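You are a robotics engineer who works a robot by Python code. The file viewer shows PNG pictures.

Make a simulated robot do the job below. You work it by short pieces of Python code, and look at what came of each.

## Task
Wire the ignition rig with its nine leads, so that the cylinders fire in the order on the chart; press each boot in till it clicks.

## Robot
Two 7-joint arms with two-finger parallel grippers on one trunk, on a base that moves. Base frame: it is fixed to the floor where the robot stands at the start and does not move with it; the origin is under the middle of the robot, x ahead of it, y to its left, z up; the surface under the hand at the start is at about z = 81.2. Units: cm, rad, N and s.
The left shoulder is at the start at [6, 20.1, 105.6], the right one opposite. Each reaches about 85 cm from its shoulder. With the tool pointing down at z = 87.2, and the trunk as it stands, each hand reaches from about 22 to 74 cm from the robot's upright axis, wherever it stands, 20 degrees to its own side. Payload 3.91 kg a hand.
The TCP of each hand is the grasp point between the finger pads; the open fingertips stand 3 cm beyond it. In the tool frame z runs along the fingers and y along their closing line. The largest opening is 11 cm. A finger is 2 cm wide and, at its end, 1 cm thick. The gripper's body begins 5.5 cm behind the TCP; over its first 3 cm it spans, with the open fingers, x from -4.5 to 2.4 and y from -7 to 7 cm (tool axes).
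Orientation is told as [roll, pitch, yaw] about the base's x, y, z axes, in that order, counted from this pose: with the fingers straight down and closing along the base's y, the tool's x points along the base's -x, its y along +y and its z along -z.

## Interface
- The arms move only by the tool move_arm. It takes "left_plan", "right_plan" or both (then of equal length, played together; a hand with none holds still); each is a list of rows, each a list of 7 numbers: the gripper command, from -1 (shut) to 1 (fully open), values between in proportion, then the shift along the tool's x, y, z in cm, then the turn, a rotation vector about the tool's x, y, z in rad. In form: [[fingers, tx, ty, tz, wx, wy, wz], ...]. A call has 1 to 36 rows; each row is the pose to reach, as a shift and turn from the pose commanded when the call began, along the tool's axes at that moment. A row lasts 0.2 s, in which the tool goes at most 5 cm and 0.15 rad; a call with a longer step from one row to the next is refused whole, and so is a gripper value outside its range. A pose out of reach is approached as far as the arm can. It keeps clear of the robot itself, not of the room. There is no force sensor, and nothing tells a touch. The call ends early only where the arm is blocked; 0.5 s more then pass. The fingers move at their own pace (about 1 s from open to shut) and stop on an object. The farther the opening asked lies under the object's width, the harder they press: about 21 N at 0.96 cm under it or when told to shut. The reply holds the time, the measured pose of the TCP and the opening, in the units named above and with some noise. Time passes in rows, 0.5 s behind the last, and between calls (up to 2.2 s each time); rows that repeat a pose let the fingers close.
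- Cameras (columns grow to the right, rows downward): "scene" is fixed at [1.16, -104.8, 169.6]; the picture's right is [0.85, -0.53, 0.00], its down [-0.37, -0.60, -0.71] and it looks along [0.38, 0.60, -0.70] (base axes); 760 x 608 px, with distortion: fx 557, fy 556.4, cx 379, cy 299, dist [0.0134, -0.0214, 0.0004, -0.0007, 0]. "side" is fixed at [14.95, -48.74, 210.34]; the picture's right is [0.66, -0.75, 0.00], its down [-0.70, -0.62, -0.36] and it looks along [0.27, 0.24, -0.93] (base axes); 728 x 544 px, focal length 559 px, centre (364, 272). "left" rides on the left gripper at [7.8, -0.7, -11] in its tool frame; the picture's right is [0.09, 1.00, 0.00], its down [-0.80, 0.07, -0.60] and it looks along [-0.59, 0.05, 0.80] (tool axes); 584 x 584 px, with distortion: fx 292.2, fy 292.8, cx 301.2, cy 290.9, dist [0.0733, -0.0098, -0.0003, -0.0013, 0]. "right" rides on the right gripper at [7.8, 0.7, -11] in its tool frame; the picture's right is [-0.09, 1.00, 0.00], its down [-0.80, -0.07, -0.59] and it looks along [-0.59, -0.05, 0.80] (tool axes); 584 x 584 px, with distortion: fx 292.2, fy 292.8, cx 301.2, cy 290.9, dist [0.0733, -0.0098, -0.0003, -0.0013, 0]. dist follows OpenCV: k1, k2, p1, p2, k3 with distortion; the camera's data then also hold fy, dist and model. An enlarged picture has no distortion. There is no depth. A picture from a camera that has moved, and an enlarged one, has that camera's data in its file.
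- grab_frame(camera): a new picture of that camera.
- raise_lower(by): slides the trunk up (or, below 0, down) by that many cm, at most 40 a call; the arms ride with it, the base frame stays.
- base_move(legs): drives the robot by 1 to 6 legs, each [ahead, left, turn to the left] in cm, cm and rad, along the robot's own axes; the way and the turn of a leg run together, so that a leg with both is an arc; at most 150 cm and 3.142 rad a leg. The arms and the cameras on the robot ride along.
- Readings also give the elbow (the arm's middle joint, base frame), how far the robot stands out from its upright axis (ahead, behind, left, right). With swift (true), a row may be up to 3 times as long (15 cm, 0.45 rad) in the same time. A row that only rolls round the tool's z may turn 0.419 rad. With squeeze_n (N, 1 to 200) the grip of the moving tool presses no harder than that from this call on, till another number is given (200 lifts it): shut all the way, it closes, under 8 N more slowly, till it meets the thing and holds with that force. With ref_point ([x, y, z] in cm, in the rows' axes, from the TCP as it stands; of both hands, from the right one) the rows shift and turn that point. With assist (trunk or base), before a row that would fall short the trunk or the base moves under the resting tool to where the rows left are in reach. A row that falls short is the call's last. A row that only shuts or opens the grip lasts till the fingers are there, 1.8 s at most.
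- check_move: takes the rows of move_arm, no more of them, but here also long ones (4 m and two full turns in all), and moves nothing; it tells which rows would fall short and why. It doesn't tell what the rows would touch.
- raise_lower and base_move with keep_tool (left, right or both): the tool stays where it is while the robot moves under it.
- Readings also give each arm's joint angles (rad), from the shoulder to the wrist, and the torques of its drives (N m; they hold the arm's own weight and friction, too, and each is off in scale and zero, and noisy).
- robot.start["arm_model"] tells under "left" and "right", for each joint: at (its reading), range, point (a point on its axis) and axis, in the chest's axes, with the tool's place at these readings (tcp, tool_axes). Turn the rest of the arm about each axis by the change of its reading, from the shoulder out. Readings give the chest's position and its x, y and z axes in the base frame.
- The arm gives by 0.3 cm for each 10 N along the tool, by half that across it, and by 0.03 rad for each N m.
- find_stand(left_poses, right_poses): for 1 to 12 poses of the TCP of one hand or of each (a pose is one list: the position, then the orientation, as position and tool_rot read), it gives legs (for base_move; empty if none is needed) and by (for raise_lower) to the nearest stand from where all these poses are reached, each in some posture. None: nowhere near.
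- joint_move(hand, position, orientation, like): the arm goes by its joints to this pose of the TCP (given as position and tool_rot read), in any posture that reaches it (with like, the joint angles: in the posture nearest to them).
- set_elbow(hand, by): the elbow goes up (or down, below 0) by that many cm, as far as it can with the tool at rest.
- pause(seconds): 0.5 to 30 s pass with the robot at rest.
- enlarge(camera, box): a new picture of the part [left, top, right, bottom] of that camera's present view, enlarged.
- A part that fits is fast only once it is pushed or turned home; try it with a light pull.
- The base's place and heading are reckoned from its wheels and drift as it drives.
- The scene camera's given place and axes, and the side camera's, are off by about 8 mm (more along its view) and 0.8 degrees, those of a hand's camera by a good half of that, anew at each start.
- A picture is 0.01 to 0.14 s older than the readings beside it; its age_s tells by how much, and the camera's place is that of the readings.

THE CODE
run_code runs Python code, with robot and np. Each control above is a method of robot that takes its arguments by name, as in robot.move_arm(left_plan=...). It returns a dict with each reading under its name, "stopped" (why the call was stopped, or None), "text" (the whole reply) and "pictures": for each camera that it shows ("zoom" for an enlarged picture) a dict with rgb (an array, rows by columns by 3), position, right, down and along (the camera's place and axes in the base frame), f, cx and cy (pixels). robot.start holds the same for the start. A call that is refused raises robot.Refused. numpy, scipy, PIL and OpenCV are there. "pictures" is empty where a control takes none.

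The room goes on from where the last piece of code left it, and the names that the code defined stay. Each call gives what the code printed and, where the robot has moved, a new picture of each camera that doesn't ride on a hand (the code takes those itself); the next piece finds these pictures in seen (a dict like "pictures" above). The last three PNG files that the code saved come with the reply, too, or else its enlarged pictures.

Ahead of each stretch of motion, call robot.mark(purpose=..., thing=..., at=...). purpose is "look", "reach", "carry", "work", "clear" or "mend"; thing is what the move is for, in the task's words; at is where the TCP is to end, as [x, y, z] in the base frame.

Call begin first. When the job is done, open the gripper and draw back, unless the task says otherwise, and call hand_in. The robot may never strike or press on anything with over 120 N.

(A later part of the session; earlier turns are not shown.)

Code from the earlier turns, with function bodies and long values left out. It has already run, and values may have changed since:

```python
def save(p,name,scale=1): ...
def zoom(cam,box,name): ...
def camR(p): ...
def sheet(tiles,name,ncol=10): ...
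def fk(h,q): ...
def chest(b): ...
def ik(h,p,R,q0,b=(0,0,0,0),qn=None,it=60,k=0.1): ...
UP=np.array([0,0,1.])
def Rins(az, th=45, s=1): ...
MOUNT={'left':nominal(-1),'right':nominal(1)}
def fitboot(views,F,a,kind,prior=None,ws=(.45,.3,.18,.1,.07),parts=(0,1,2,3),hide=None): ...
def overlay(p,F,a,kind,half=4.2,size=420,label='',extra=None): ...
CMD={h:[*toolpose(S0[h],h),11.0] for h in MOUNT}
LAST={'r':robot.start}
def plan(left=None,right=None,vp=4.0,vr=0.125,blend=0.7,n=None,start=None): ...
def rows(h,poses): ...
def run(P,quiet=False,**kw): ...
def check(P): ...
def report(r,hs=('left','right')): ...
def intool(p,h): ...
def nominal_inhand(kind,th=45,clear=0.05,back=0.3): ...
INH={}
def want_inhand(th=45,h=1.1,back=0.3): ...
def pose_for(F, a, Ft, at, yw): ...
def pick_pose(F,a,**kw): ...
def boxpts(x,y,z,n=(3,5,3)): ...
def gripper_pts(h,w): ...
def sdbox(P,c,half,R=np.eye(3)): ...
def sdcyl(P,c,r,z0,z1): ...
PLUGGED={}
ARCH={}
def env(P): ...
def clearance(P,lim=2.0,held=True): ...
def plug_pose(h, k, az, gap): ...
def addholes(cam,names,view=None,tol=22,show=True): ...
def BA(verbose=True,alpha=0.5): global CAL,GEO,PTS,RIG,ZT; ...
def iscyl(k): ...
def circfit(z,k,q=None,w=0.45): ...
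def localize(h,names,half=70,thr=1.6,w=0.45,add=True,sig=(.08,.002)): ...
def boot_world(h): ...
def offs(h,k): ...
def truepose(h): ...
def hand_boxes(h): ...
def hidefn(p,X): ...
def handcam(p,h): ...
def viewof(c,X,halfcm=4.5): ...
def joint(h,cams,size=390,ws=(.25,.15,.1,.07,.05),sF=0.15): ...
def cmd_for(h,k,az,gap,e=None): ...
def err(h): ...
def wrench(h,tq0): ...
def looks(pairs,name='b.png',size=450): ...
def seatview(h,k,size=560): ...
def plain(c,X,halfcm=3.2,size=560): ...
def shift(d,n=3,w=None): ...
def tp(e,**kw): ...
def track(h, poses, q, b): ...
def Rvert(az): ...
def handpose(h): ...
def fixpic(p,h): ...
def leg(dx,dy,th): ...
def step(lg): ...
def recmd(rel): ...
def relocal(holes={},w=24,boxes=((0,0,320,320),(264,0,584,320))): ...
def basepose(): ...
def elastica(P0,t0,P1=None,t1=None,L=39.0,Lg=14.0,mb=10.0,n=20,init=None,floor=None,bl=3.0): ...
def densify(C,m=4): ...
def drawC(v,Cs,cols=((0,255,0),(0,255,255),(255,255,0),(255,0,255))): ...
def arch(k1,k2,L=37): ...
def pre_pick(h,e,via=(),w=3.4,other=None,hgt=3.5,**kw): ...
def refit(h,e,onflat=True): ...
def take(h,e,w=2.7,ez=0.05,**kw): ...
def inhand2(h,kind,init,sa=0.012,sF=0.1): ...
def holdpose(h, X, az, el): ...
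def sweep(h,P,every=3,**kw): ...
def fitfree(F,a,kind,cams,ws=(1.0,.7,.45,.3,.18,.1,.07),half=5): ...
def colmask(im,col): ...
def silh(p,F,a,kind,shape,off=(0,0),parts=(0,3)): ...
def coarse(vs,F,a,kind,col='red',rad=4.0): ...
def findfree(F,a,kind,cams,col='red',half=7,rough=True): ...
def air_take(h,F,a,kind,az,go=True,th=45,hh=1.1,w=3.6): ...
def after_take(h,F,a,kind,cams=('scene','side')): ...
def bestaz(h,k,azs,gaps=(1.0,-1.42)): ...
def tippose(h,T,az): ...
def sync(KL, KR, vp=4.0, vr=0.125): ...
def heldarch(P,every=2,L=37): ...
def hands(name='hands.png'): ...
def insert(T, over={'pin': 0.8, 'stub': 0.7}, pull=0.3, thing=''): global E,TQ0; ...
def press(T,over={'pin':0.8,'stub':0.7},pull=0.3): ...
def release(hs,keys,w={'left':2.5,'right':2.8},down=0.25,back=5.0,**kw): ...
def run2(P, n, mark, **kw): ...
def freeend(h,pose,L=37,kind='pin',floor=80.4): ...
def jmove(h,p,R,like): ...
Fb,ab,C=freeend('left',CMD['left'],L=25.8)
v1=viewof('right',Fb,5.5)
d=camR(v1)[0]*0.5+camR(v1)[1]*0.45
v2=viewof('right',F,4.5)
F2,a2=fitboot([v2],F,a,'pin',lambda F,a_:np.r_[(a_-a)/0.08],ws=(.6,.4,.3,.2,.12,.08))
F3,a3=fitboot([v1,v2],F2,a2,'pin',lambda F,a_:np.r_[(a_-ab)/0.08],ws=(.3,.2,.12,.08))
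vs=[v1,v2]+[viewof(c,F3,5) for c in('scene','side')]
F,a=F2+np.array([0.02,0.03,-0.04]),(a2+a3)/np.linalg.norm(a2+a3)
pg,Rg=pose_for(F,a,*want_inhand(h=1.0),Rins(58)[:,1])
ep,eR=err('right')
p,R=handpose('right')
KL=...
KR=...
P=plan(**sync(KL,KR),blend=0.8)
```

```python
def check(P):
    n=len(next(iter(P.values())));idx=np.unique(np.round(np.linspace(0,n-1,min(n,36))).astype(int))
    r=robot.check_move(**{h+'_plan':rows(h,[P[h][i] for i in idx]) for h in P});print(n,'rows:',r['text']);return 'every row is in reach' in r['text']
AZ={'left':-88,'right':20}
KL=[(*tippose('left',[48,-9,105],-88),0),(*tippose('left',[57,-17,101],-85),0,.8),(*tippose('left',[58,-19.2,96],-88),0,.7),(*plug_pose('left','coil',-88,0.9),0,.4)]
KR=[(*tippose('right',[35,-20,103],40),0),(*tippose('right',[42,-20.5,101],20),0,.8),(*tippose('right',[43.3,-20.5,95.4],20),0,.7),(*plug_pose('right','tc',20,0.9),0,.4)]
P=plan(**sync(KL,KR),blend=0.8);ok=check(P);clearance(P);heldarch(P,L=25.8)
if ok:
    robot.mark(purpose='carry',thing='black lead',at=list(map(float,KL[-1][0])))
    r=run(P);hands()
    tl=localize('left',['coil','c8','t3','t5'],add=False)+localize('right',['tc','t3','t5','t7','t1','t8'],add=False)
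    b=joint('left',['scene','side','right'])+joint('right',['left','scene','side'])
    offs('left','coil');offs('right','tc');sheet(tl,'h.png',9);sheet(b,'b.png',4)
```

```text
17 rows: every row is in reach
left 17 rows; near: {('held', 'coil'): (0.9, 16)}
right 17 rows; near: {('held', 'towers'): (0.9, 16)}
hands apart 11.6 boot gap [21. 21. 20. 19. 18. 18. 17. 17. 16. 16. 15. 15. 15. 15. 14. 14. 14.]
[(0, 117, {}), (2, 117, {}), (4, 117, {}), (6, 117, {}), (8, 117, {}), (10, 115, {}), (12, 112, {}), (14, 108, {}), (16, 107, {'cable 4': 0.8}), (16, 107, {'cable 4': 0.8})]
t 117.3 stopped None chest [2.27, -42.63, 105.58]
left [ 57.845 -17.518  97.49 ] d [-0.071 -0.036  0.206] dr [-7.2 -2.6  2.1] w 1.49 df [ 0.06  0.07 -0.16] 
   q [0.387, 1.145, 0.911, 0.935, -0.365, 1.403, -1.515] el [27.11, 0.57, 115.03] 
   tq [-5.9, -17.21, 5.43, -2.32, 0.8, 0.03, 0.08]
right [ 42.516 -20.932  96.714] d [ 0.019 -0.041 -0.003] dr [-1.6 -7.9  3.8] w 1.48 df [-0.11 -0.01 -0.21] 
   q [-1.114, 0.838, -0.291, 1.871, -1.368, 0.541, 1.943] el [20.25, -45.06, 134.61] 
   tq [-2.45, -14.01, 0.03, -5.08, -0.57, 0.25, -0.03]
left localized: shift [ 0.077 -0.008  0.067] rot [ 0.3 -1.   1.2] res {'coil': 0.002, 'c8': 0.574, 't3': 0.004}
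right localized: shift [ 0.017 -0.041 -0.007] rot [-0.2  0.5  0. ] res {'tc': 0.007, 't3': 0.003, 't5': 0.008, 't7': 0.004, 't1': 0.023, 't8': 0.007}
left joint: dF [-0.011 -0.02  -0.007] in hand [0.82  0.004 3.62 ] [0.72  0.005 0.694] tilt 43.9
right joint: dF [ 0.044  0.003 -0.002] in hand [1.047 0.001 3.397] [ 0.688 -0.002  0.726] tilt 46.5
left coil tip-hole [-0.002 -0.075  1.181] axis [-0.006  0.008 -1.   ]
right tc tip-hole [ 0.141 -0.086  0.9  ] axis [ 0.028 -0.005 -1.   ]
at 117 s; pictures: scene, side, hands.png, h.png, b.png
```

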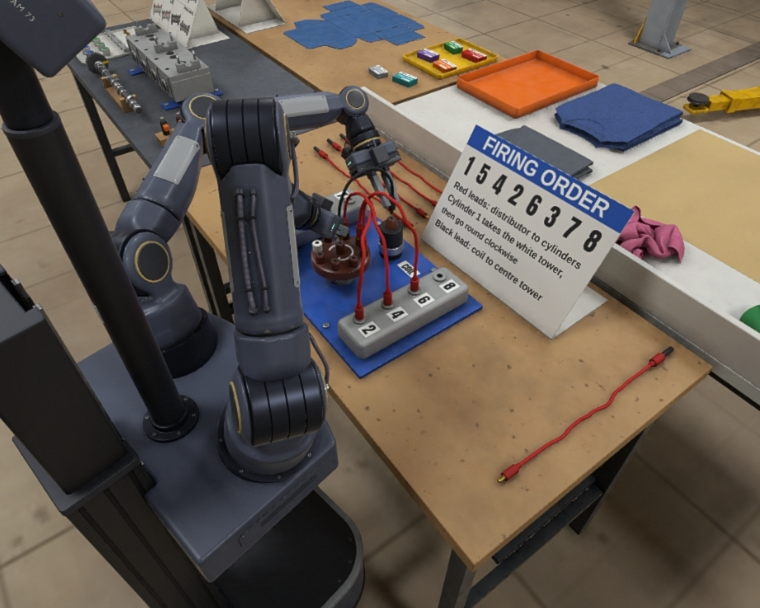

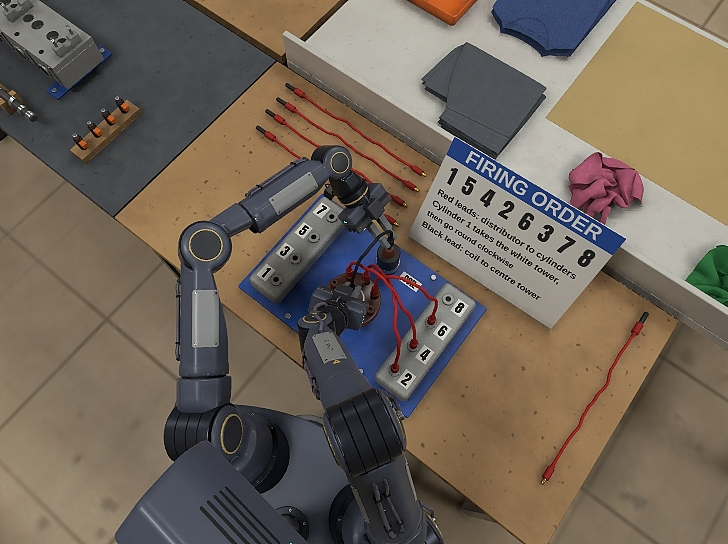

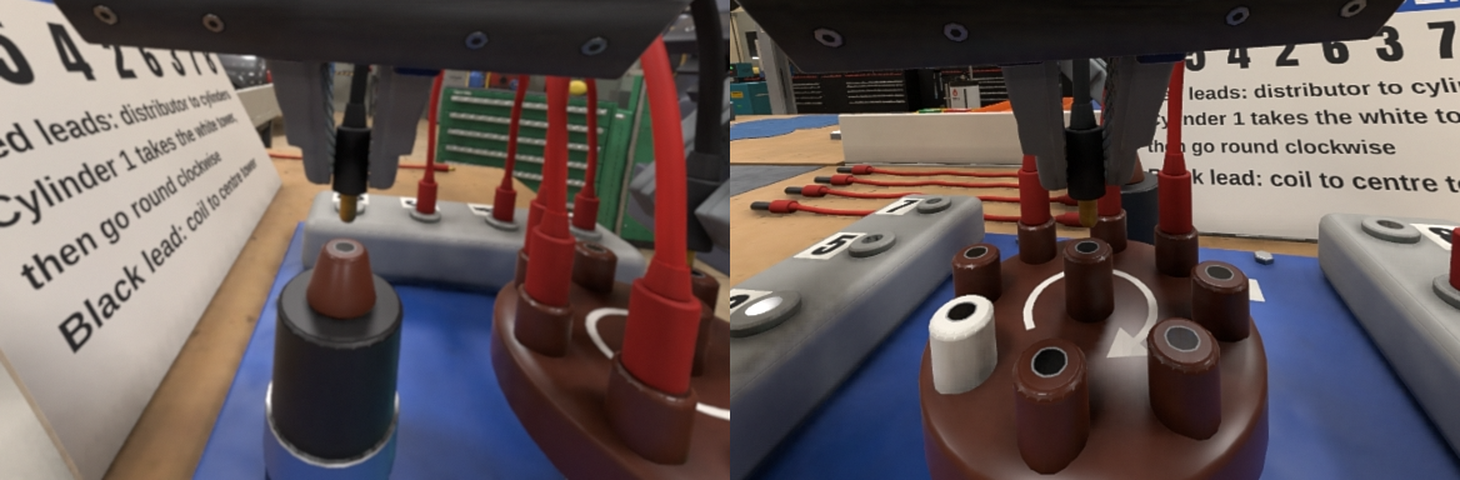

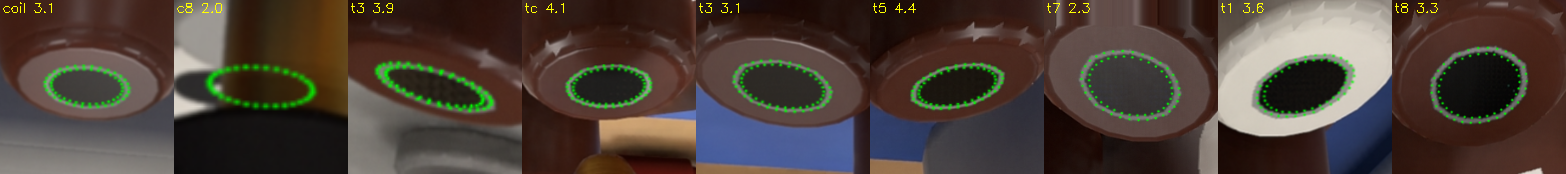

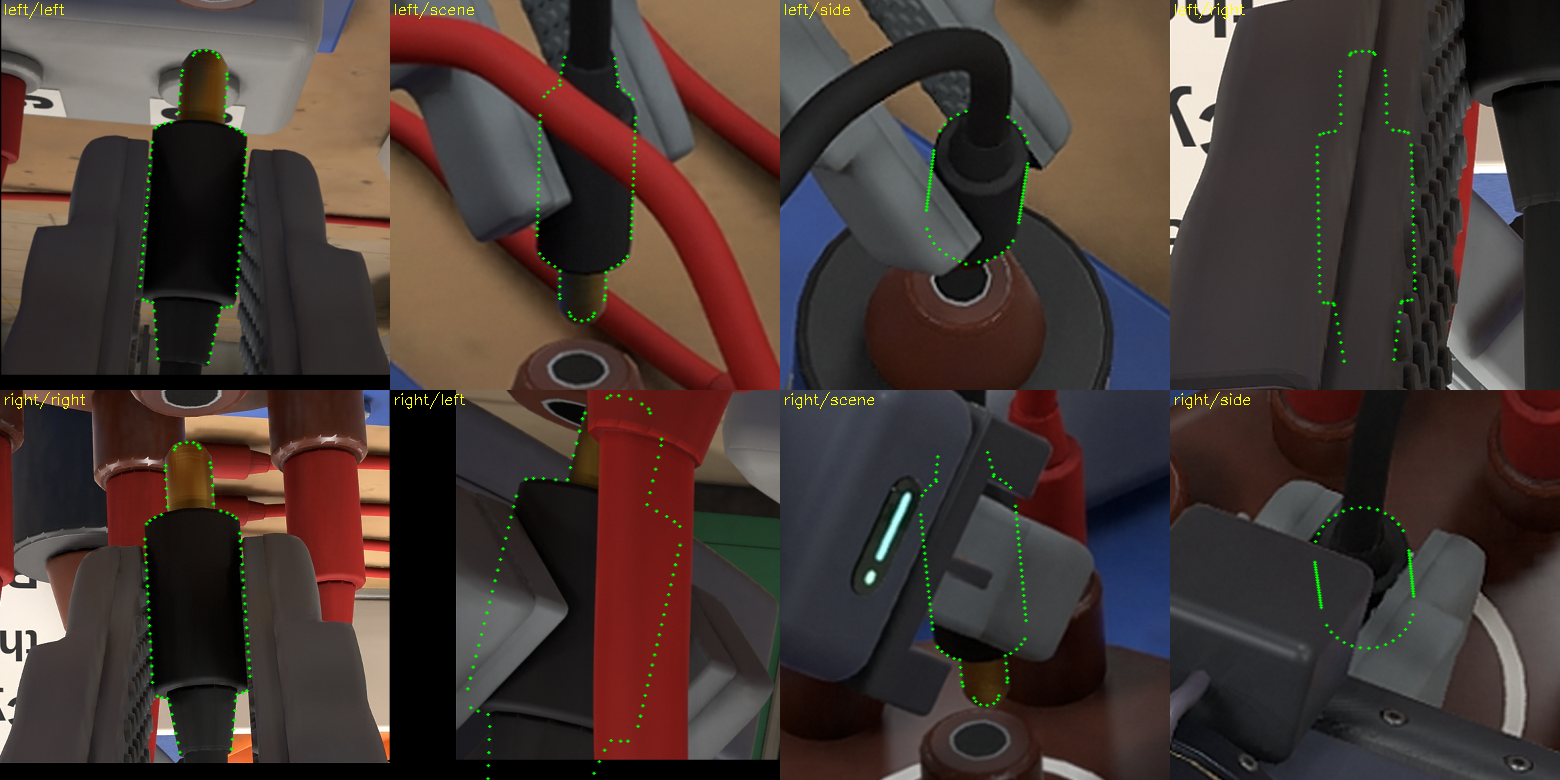

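```python
insert({'left':'coil','right':'tc'},over={'pin':0.8,'stub':0.7},pull=0.25,thing='boots of the black lead')
```

```text
left coil tip-hole [-0.043 -0.022 -0.502] axis [ 0.004  0.    -1.   ]
right tc tip-hole [-0.02   0.076 -0.53 ] axis [-0.002  0.005 -1.   ]
entered {'left': array([0.598, 1.232, 4.363]), 'right': array([-1.24 , -1.034,  6.079])}
left coil tip-hole [-0.019  0.063 -1.484] axis [ 0.008 -0.008 -1.   ]
right tc tip-hole [-0.027  0.096 -1.407] axis [ 0.009  0.008 -1.   ]
pressed {'left': array([ 1.163,  3.101, 16.748]), 'right': array([ 1.186, -0.517, 18.803])}
left coil tip-hole [-0.106  0.035 -1.442] axis [ 0.     0.006 -1.   ]
right tc tip-hole [ 0.014 -0.007 -1.343] axis [-0.015 -0.002 -1.   ]
pulled {'left': array([ 0.311,  0.121, -6.914]), 'right': array([-1.681, -0.272, -8.178])}
at 121 s; pictures: scene, side, b.png
```

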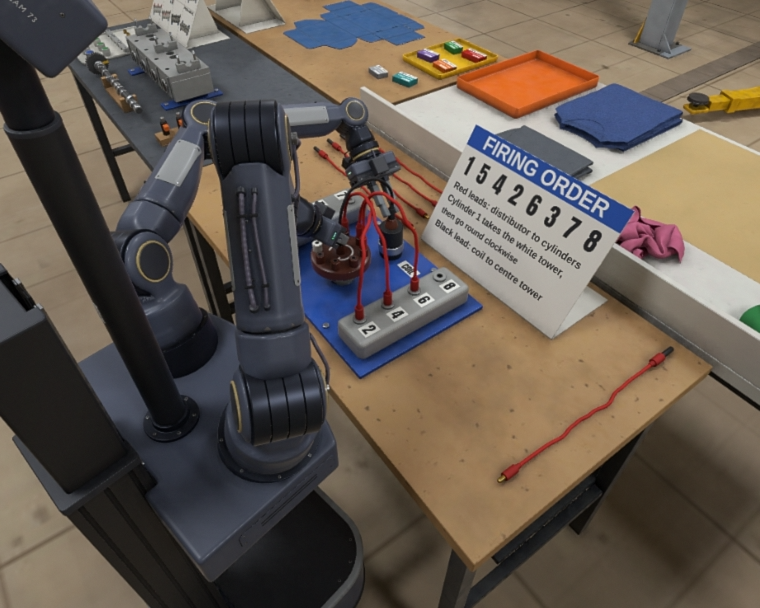

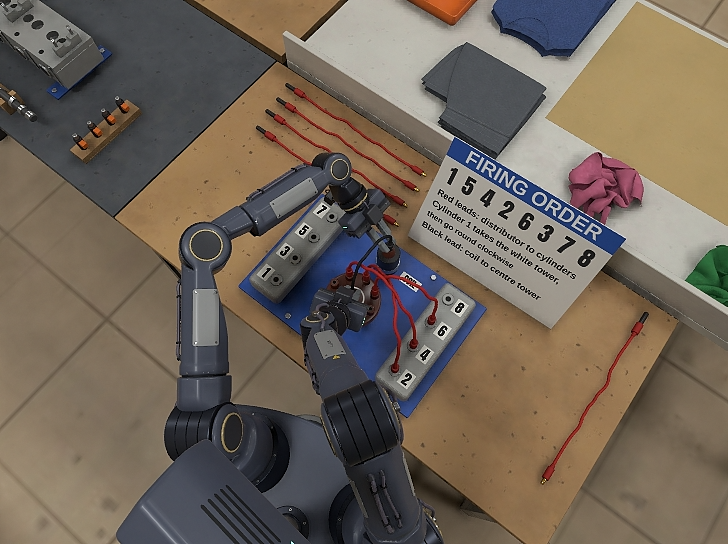

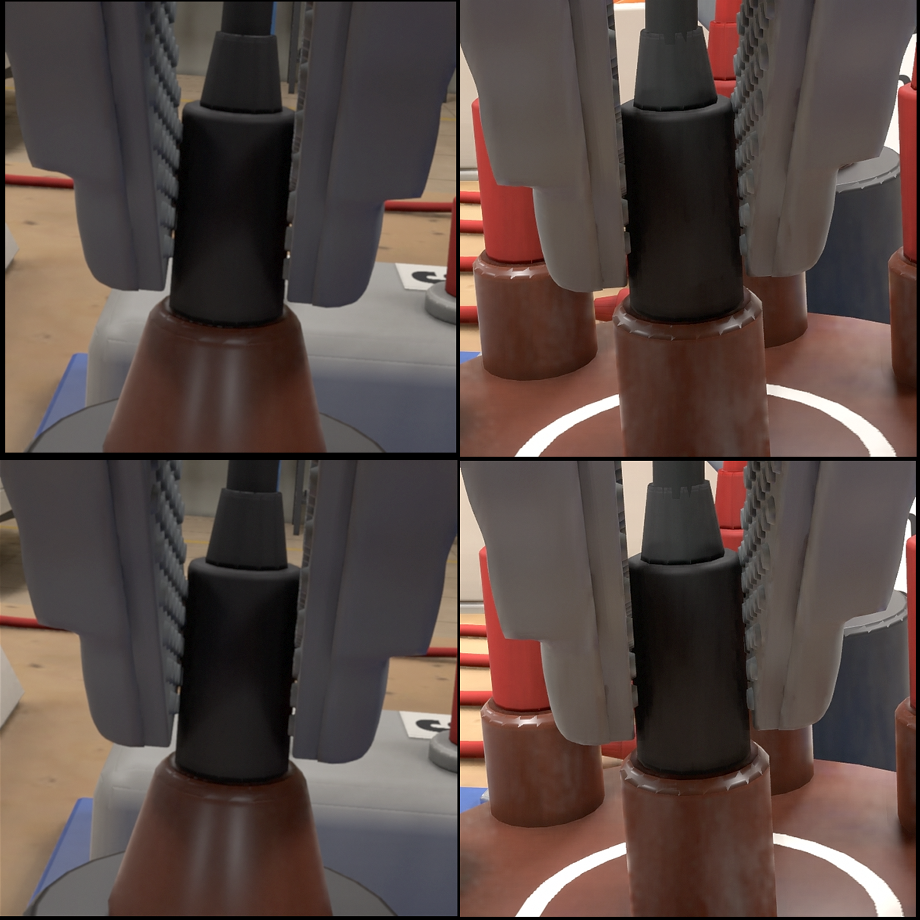

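```python
PLUGGED.update(tc=1,coil=1);ARCH['b']=arch('tc','coil',25.8)+[0,0,0.5]
def emul(h,poses,q=None,every=4):
    q=np.array(LAST['r'][h+'_joint angles']) if q is None else q;b=basepose()
    for i,(p,R,w) in enumerate(poses):
        q,er=ik(h,p,R,q,b,it=15)
        if i%every==0 or i==len(poses)-1: print('  ',h,i,q.round(2),round(er,1))
    return q
INH_save=dict(INH);INH['right']=(*nominal_inhand('pin'),'pin')
HR=holdpose('right',[50,-77,122],88,66);Fw,aw,C=freeend('right',HR,kind='stub');print(Fw,aw)
pg,Rg=tp('R3p',clear=0.03)
KRlift=lambda p0,R0_:[(p0+[0.5,0,4],R0_,0,.7),(*holdpose('right',[48,-76.5,108],6,40),0,.65),(*holdpose('right',[49,-77,118],42,58),0,.7),(*holdpose('right',[50,-77,122],88,66),0,.55)]
Pl=plan(right=KRlift(pg,Rg),start={'right':[pg,Rg,0]},blend=1.2)
INH.update(INH_save)
pw,Rw=pose_for(Fw+[0,1,1],aw,*want_inhand(),Rins(-92)[:,1]);WAITL=(pw-Rw[:,2]*14+UP*3,Rw,4.0);print(WAITL[0])
P=release(['left','right'],{'left':[(np.array([55,-11,112.]),Rins(-88,50),3.2),(np.array([52,-28,118.]),Rins(-90,52),3.6),WAITL],
   'right':[(np.array([31,-28,104.]),Rins(20,62),3.0),(np.array([29,-46,104.]),Rins(12,88),3.0),(np.array([40,-72,95.]),Rins(5,120),3.2),(pg+UP*3.5,Rg,3.2)]},w={'left':2.7,'right':2.7})
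check(P);clearance(P,held=False);q=emul('right',P['right']);emul('right',Pl['right'],q)
```

```text
[ 50.584 -60.267  93.429] [ 0.004  0.108 -0.994]
[ 50.939 -49.116 111.633]
24 rows: every row is in reach
left 24 rows; near: {('finger', 'coil'): (0.0, 0), ('finger', 'boot coil'): (-0.2, 0), ('finger', 'cable b'): (1.2, 0)}
right 24 rows; near: {('finger', 'towers'): (0.3, 0), ('finger', 'boot tc'): (-0.2, 0), ('finger', 'cable b'): (0.7, 0), ('finger', 'boot t6'): (1.7, 1)}
hands apart 10.2 boot gap [14. 14. 15. 16. 19. 21. 24. 27. 30. 33. 35. 36. 36. 37. 37. 37. 38. 38. 38. 38. 38. 38. 38. 38.]
   right 0 [-1.1   0.88 -0.3   1.87 -1.39  0.5   2.  ] 0.0
   right 4 [-1.14  0.72 -0.22  1.95 -1.22  0.61  1.85] 0.0
   right 8 [-1.    0.32  0.03  2.09 -0.64  0.91  1.34] 0.0
   right 12 [-0.71 -0.02 -0.1   2.25 -0.31  1.13  0.83] 0.0
   right 16 [-0.34  0.1  -0.47  2.14 -0.31  1.2   0.19] 0.0
   right 20 [ 0.05  0.57 -0.61  1.71 -0.2   1.33 -0.28] 0.0
   right 23 [ 0.24  0.9  -0.58  1.37 -0.16  1.49 -0.37] 0.0
   right 0 [ 0.26  0.94 -0.57  1.36 -0.14  1.45 -0.36] 0.0
   right 4 [ 0.13  0.61 -0.61  1.5  -0.18  1.42 -0.37] 0.0
   right 8 [-0.03  0.24 -0.62  1.59 -0.25  1.4  -0.34] 0.0
   right 12 [-0.1   0.03 -0.58  1.56 -0.29  1.42 -0.47] 0.0
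   right 16 [-0.1  -0.04 -0.58  1.45 -0.21  1.46 -0.84] 0.0
   right 20 [-0.08 -0.01 -0.63  1.33 -0.07  1.55 -1.21] 0.0
   right 24 [-0.02  0.08 -0.67  1.2   0.07  1.68 -1.55] 0.0
   right 28 [ 0.1   0.18 -0.65  1.05  0.18  1.83 -1.85] 0.0
   right 31 [ 0.21  0.23 -0.56  0.96  0.2   1.91 -1.98] 0.0
at 121 s; pictures: scene, side
```

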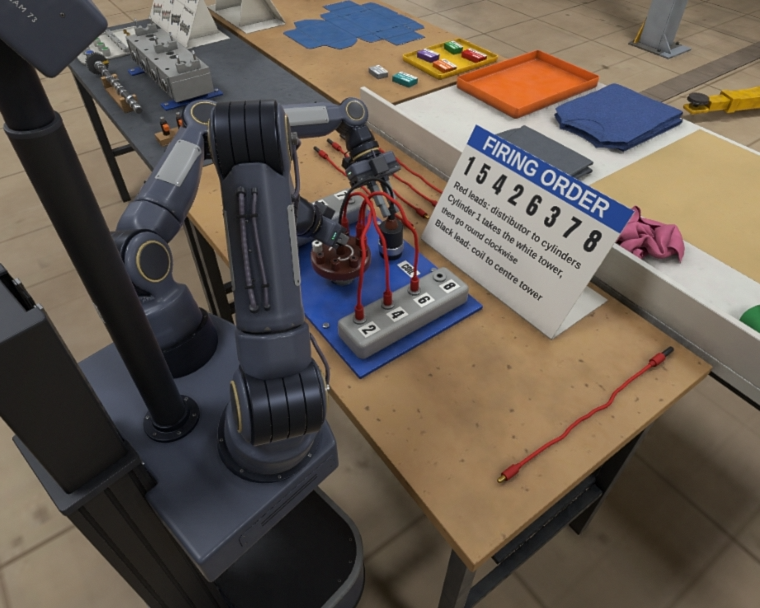

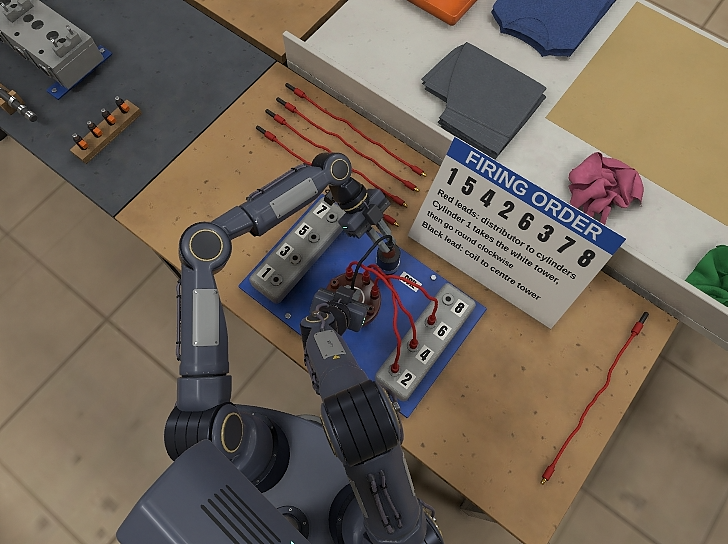

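```python
robot.mark(purpose='clear',thing='black lead',at=[31.,-28.,104.])
r=run2(P,9,dict(purpose='reach',thing='pin boot of a red lead',at=list(map(float,pg)))) if False else None
r=run(P);INH.clear()
save(refit('right','R3p'),'b.png')
zs=zoom('scene',[300,160,480,340],'zs.png')
```

```text
t 127.4 stopped None chest [2.25, -42.86, 105.6]
left [ 50.935 -49.018 112.009] d [-0.004  0.098  0.376] dr [-6.9 -1.9  6.3] w 3.97 df [-0.03  0.01  0.1 ] 
   q [-0.216, 0.979, 0.902, 1.117, -0.398, 1.19, -0.894] el [29.42, -14.12, 125.36] 
   tq [-5.29, -15.01, 5.33, -4.63, 0.46, -0.43, 0.0]
right [ 46.118 -77.592  86.492] d [0.132 0.047 0.135] dr [ 1.7 -0.6 -3.3] w 3.2 df [-0.08 -0.05 -0.12] 
   q [0.258, 0.888, -0.534, 1.361, -0.18, 1.499, -0.339] el [40.67, -67.8, 123.49] 
   tq [-3.87, -16.27, -0.47, -3.5, -0.29, 0.51, 0.04]
R3p moved [ 0.05  -0.04   0.004] 0.2
at 127 s; pictures: scene, side, b.png, zs.png
```

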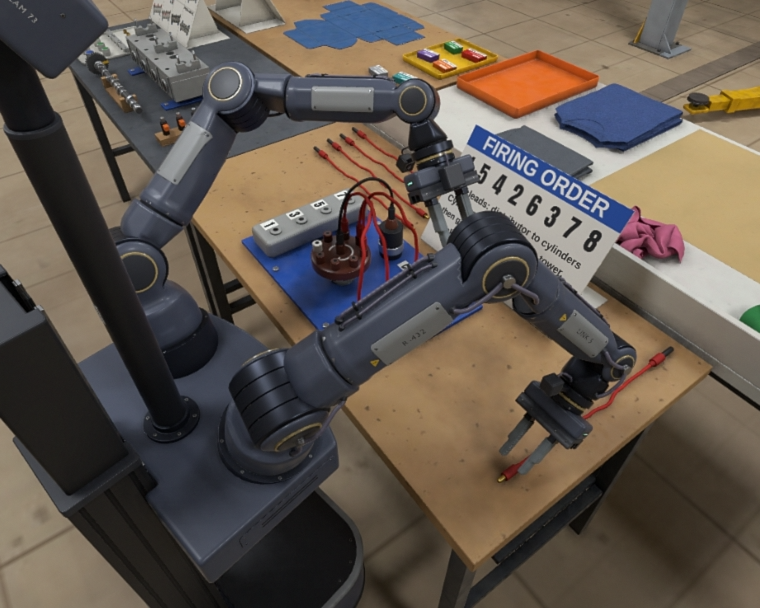

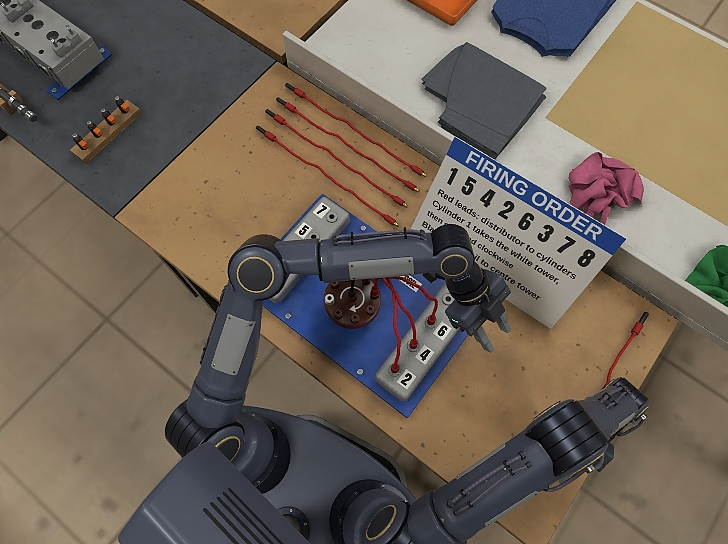

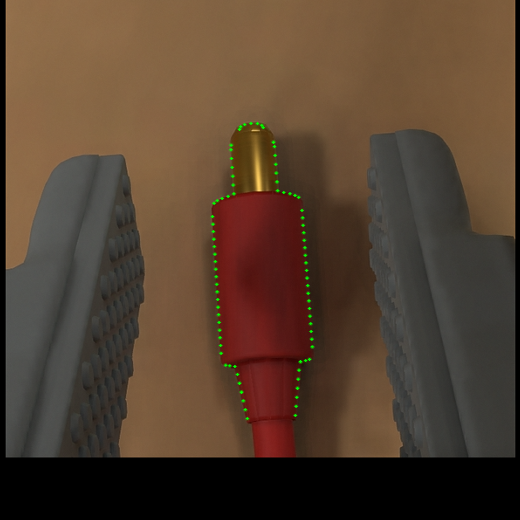

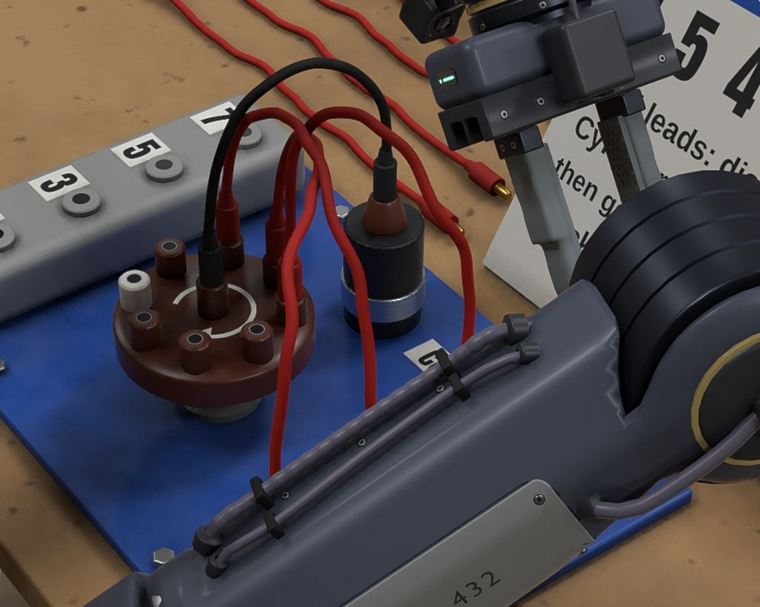

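```python
robot.mark(purpose='reach',thing='pin boot of a red lead',at=list(map(float,tp('R3p')[0])))
t0=take('right','R3p',w=2.5,ez=0.1)
KR=KRlift(*CMD['right'][:2])
P=plan(right=KR,blend=1.2);ok=check(P);clearance(P);sweep('right',P,every=4,kind='stub');save(t0,'b.png')
assert ok and 1.35<LAST['r']['right_width']<1.6
robot.mark(purpose='carry',thing='red lead for cylinder 5',at=list(map(float,KR[-1][0])))
r=run(P)
```

```text
t 129.2 stopped None chest [2.23, -42.83, 105.61]
right [ 45.951 -77.644  82.878] d [0.049 0.07  0.251] dr [ 1.8  3.5 -1.3] w 1.46 df [ 0.06 -0.07 -0.14] 
   q [0.293, 0.967, -0.518, 1.337, -0.171, 1.443, -0.335] el [41.94, -68.1, 120.65] 
   tq [-3.23, -15.3, -0.61, -2.42, -0.02, -0.34, 0.0]
corner z 80.06
right in hand F [0.795 0.002 3.626] a [ 0.707 -0.004  0.707] tilt 45.0 off-axis -0.09 along 0.09
32 rows: every row is in reach
right 32 rows; near: {('finger', 'table'): (1.0, 0), ('held', 'table'): (1.8, 0)}
0 free end [ 84.6 -74.7  78.5] [0.86 0.07 0.5 ] {}
4 free end [ 84.8 -74.1  80.1] [0.99 0.09 0.08] {}
8 free end [ 80.8 -73.5  82.1] [ 0.87  0.09 -0.48] {}
12 free end [ 72.1 -70.6  83.6] [ 0.44  0.11 -0.89] {}
16 free end [ 62.6 -68.5  85.2] [ 0.08  0.05 -1.  ] {}
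20 free end [ 60.1 -64.6  89.1] [ 0.07  0.08 -0.99] {}
24 free end [ 57.  -62.1  90.8] [ 0.05  0.09 -0.99] {}
28 free end [ 53.  -60.5  92.5] [ 0.02  0.1  -0.99] {}
31 free end [ 50.6 -60.3  93.4] [ 0.    0.11 -0.99] {}
t 136.3 stopped None chest [2.29, -42.85, 105.46]
right [ 49.995 -79.161 122.311] d [ 0.052 -0.058  0.113] dr [ 4.7  5.3 -1.7] w 1.46 df [ 0.03 -0.11 -0.16] 
   q [0.19, 0.23, -0.574, 0.958, 0.206, 1.913, -1.967] el [22.96, -71.45, 135.81] 
   tq [-2.2, -10.51, 1.03, -6.03, 0.6, 0.12, 0.0]
at 136 s; pictures: scene, side, b.png
```

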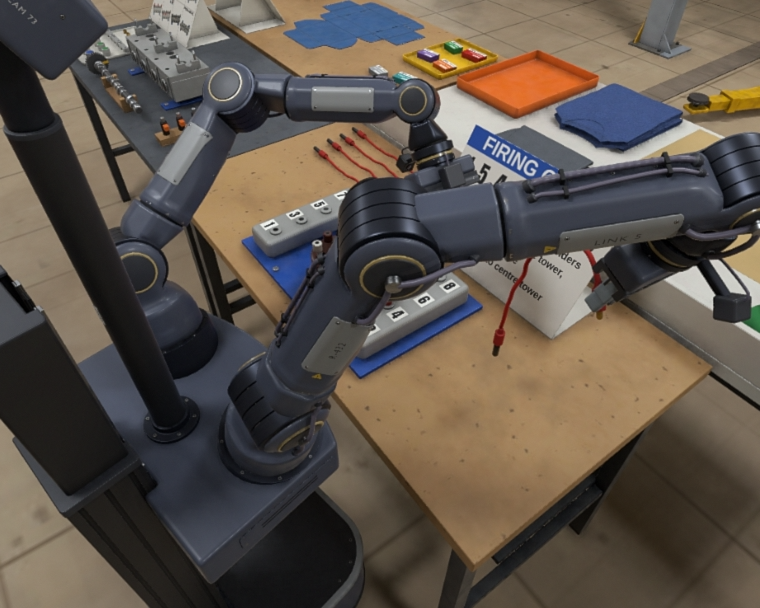

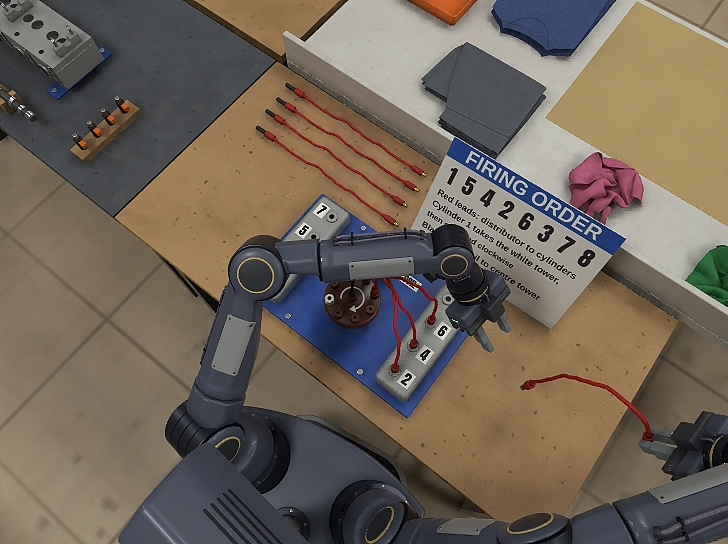

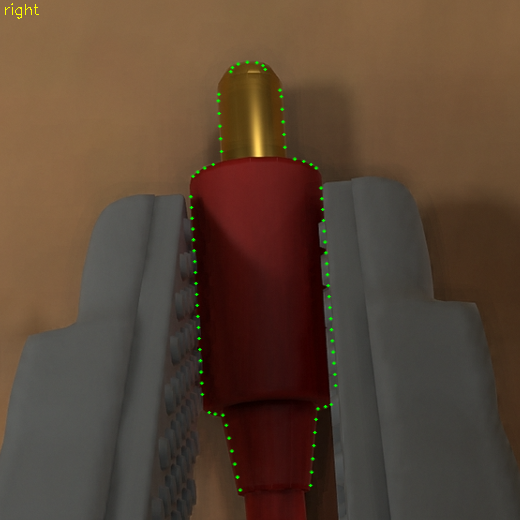

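```python
vs=[viewof(c,Fw,8) for c in('left','scene','side')]
sheet([overlay(v,Fw,aw,'stub',size=440,half=8,label=v['cam']) for v in vs if v is not None],'b0.png',3)
F,a,tl=findfree(Fw,aw,'stub',['left','side']);sheet(tl,'b.png',2)
```

```text
coarse res [0.01 0.01]
free boot [ 52.287 -60.598  93.955] [ 0.018  0.076 -0.997]
at 138 s; pictures: b0.png, b.png
```

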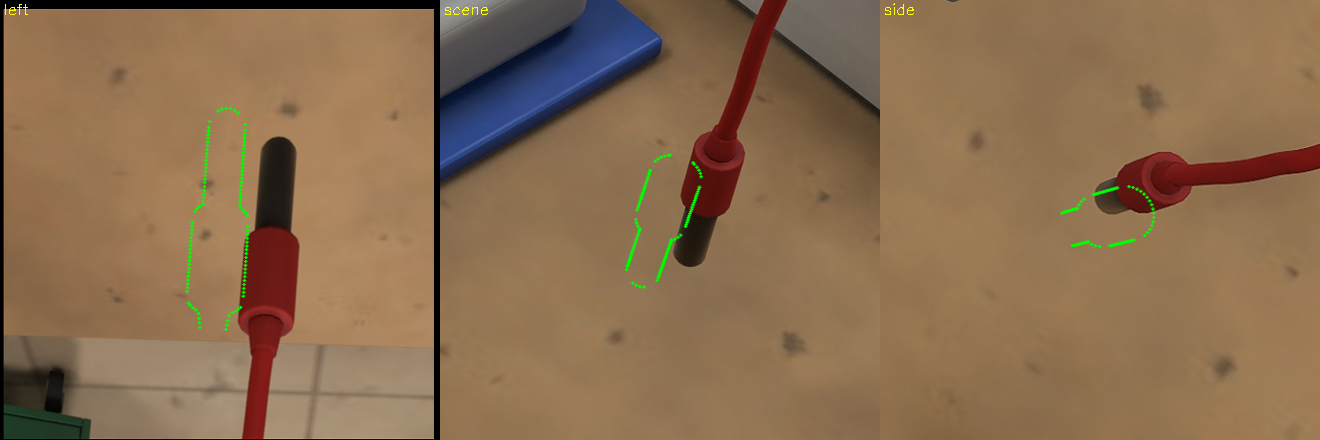

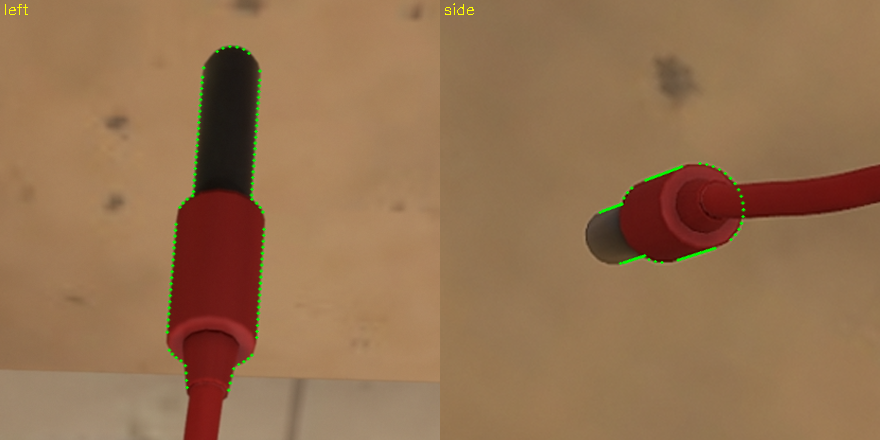

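```python
F,a,tl=findfree(F,a,'stub',['left','scene','side']);sheet(tl,'b.png',3)
P,pg=air_take('left',F,a,'stub',-85,w=3.8)
```

```text
coarse res [0.02 0.02 0.03]
free boot [ 52.29  -60.605  93.944] [ 0.018  0.074 -0.997]
11 rows: every row is in reach
left 11 rows; near: {('camera', 'cable 6'): (1.8, 3)}
at 138 s; pictures: scene, side, b.png
```

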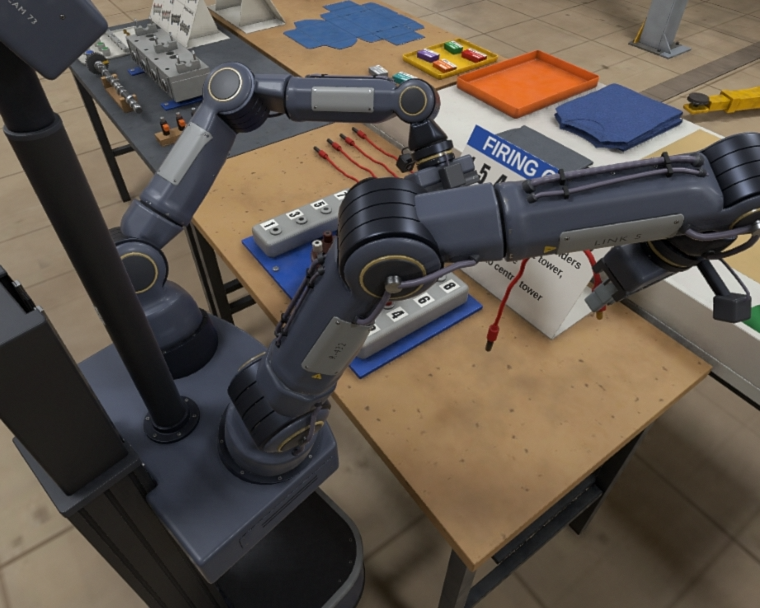

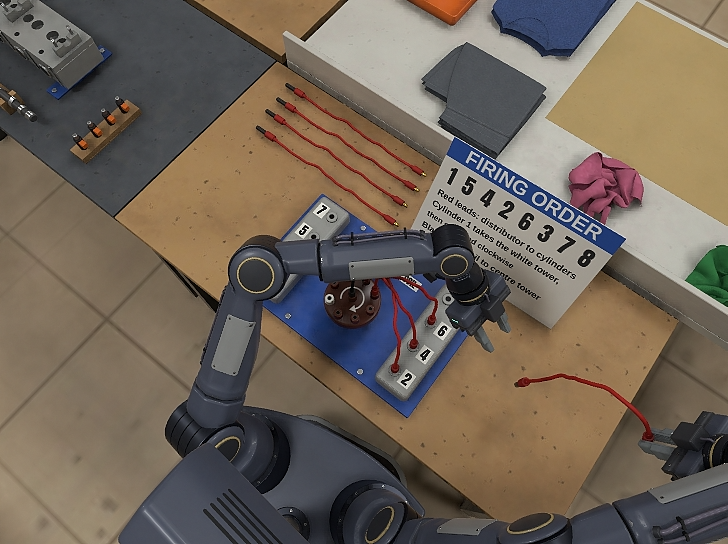

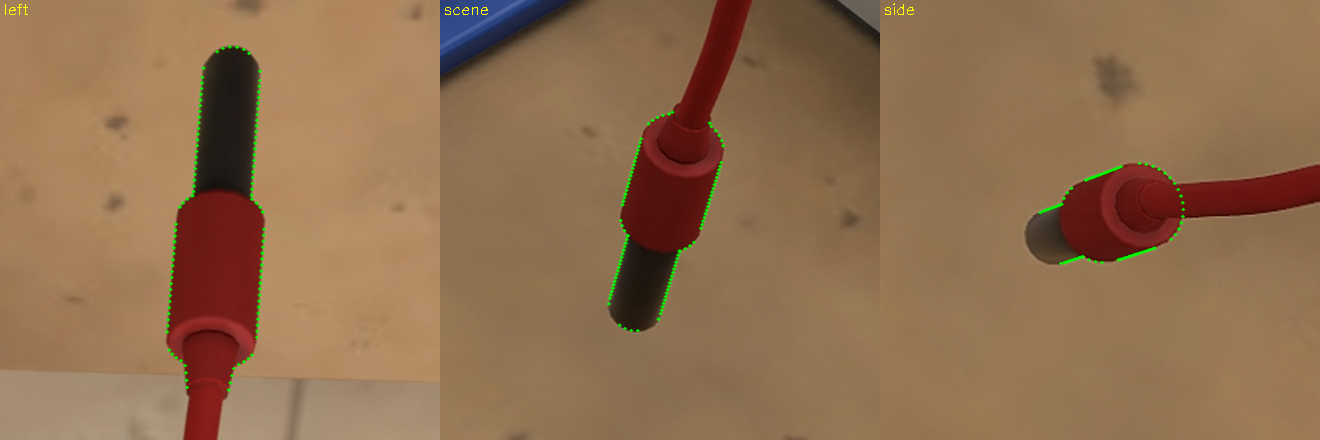

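```python
robot.mark(purpose='reach',thing='plug boot of the lead for cylinder 5',at=list(map(float,pg)))
r=run(P)
p,R=handpose('left');save(inhand2('left','stub',(R.T@(F-p),R.T@a),sa=0.015,sF=0.1),'b.png')
def links(P,b=None,q0=None,every=5):
    b=b or basepose();c,Rc=chest(b);n=len(next(iter(P.values())));Q={h:np.array((q0 or {}).get(h,LAST['r'][h+'_joint angles'])) for h in MOUNT};dm=(99,0);near={}
    for i in range(n):
        S={}
        for h in MOUNT:
            if h in P: Q[h],er=ik(h,*P[h][i][:2],Q[h],b,it=15)
            pp,RR,PP,_=fk(h,Q[h]);J=c+np.array([PP[0],PP[1],PP[3],PP[5],pp-RR[:,2]*8])@Rc.T;S[h]=densify(J,8)
            if h in P and (i%every==0 or i==n-1): print('  ',h,i,Q[h].round(2),round(er,1),'elbow',J[2].round(0))
            for ob,d in env(S[h][8:25]).items():
                if d.min()-5.5<min(3,near.get((h,ob),(9,))[0]): near[h,ob]=(round(float(d.min()-5.5),1),i)
        d=min(np.linalg.norm(S['left'][12:,None]-S['right'][None],axis=-1).min(),np.linalg.norm(S['left'][:,None]-S['right'][None,12:],axis=-1).min())
        if d<dm[0]: dm=(round(float(d),1),i)
    print('arm axes apart',dm,'links near',near);return Q
bestaz('right','t5',[-20,-5,10,25]);bestaz('left','c5',[-70,-85])
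AZ={'left':-80,'right':8}
KL=[(*tippose('left',[51,-55,104],-86),0),(*tippose('left',[50,-42,111.5],-86),0),(*tippose('left',[49,-14,111.5],-84),0),(*tippose('left',[49.6,-3,100],-80),0,.9),(*tippose('left',[49.8,-2.3,92],-80),0,.7),(*plug_pose('left','c5',-80,1.0),0,.4)]
KR=[(*tippose('right',[48,-75,117],80),0),(*tippose('right',[44,-62,115],68),0),(*tippose('right',[39,-33,112],45),0),(*tippose('right',[39,-17,103],15),0,.9),(*tippose('right',[42.3,-15.2,95],8),0,.7),(*plug_pose('right','t5',8,0.9),0,.4)]
P=plan(**sync(KL,KR),blend=0.8);ok=check(P);clearance(P);heldarch(P);links(P)
```

```text
t 140.8 stopped None chest [2.3, -42.89, 105.51]
left [ 52.137 -59.241  97.16 ] d [ 0.054 -0.039  0.35 ] dr [-5.5 -3.8  3.4] w 1.64 df [-0.05  0.05  0.18] 
   q [-0.353, 1.244, 0.747, 1.178, -0.536, 0.752, -0.756] el [33.75, -20.9, 119.68] 
   tq [-5.07, -15.95, 5.95, -3.83, 0.32, -0.51, -0.05]
left in hand F [ 1.012 -0.001  3.508] a [0.696 0.003 0.718] tilt 45.9 off-axis 0.14 along 0.09
-20 {'finger/boot t4': 2.5, 'finger/boot tc': 1.9}
-5 {'finger/boot t4': 2.2, 'finger/boot tc': 1.7, 'finger/cable b': 2.3}
10 {'finger/boot t4': 1.8, 'finger/boot tc': 1.5, 'finger/cable 4': 2.3, 'finger/cable b': 2.0}
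25 {'finger/boot t4': 1.2, 'finger/boot tc': 1.1, 'finger/cable 4': 1.8, 'finger/cable b': 1.7, 'body/cable b': 2.4}
-70 {}
-85 {}
28 rows: every row is in reach
left 28 rows; near: {('held', 'bank'): (1.5, 27)}
right 28 rows; near: {('held', 'towers'): (0.9, 27), ('finger', 'boot t4'): (1.8, 27)}
hands apart 12.3 boot gap [28. 27. 25. 23. 22. 22. 21. 21. 21. 21. 21. 21. 21. 21. 21. 21. 21. 20. 19. 18. 18. 17. 16. 15. 15. 15. 14. 14.]
[(0, 125, {}), (2, 128, {}), (4, 130, {}), (6, 131, {}), (8, 132, {}), (10, 132, {}), (12, 131, {}), (14, 131, {}), (16, 129, {}), (18, 126, {}), (20, 122, {}), (22, 118, {}), (24, 114, {}), (26, 111, {}), (27, 111, {})]
   left 0 [-0.33  1.21  0.76  1.2  -0.52  0.77 -0.76] 0.0 elbow [ 33. -20. 120.]
   right 0 [ 0.23  0.21 -0.54  0.99  0.24  1.91 -1.96] 0.0 elbow [ 23. -71. 136.]
   left 5 [-0.14  0.92  0.95  1.22 -0.37  1.07 -0.81] 0.0 elbow [ 28. -12. 126.]
   right 5 [ 0.35 -0.03 -0.36  1.43  0.49  1.68 -1.77] 0.0 elbow [ 15. -72. 137.]
   left 10 [ 0.25  0.74  1.08  1.22 -0.24  1.36 -1.04] 0.0 elbow [ 21.  -3. 127.]
   right 10 [ 0.21 -0.37  0.12  2.    0.38  1.03 -1.1 ] 0.0 elbow [  4. -72. 136.]
   left 15 [ 0.54  0.74  1.11  1.02 -0.22  1.65 -1.31] 0.0 elbow [ 17.   2. 125.]
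   right 15 [ 0.75 -0.31  1.36  2.07 -0.04  0.55  0.08] 0.0 elbow [  7. -67. 138.]
   left 20 [ 0.71  0.87  1.04  0.96 -0.3   1.64 -1.53] 0.0 elbow [ 16.   6. 120.]
   right 20 [ 1.3  -1.04  1.95  1.73  0.25  0.6   0.68] 0.0 elbow [  0. -43. 131.]
   left 25 [ 0.79  1.02  0.99  1.03 -0.38  1.49 -1.66] 0.0 elbow [ 17.   8. 115.]
   right 25 [ 1.55 -1.24  2.22  1.58 -0.05  0.54  1.18] 0.0 elbow [  6. -35. 127.]
   left 27 [ 0.79  1.05  0.98  1.04 -0.39  1.46 -1.67] 0.0 elbow [ 17.   8. 114.]
   right 27 [ 1.59 -1.24  2.27  1.58 -0.14  0.51  1.26] 0.0 elbow [  7. -35. 127.]
arm axes apart (18.6, 24) links near {}
at 141 s; pictures: scene, side, b.png
```

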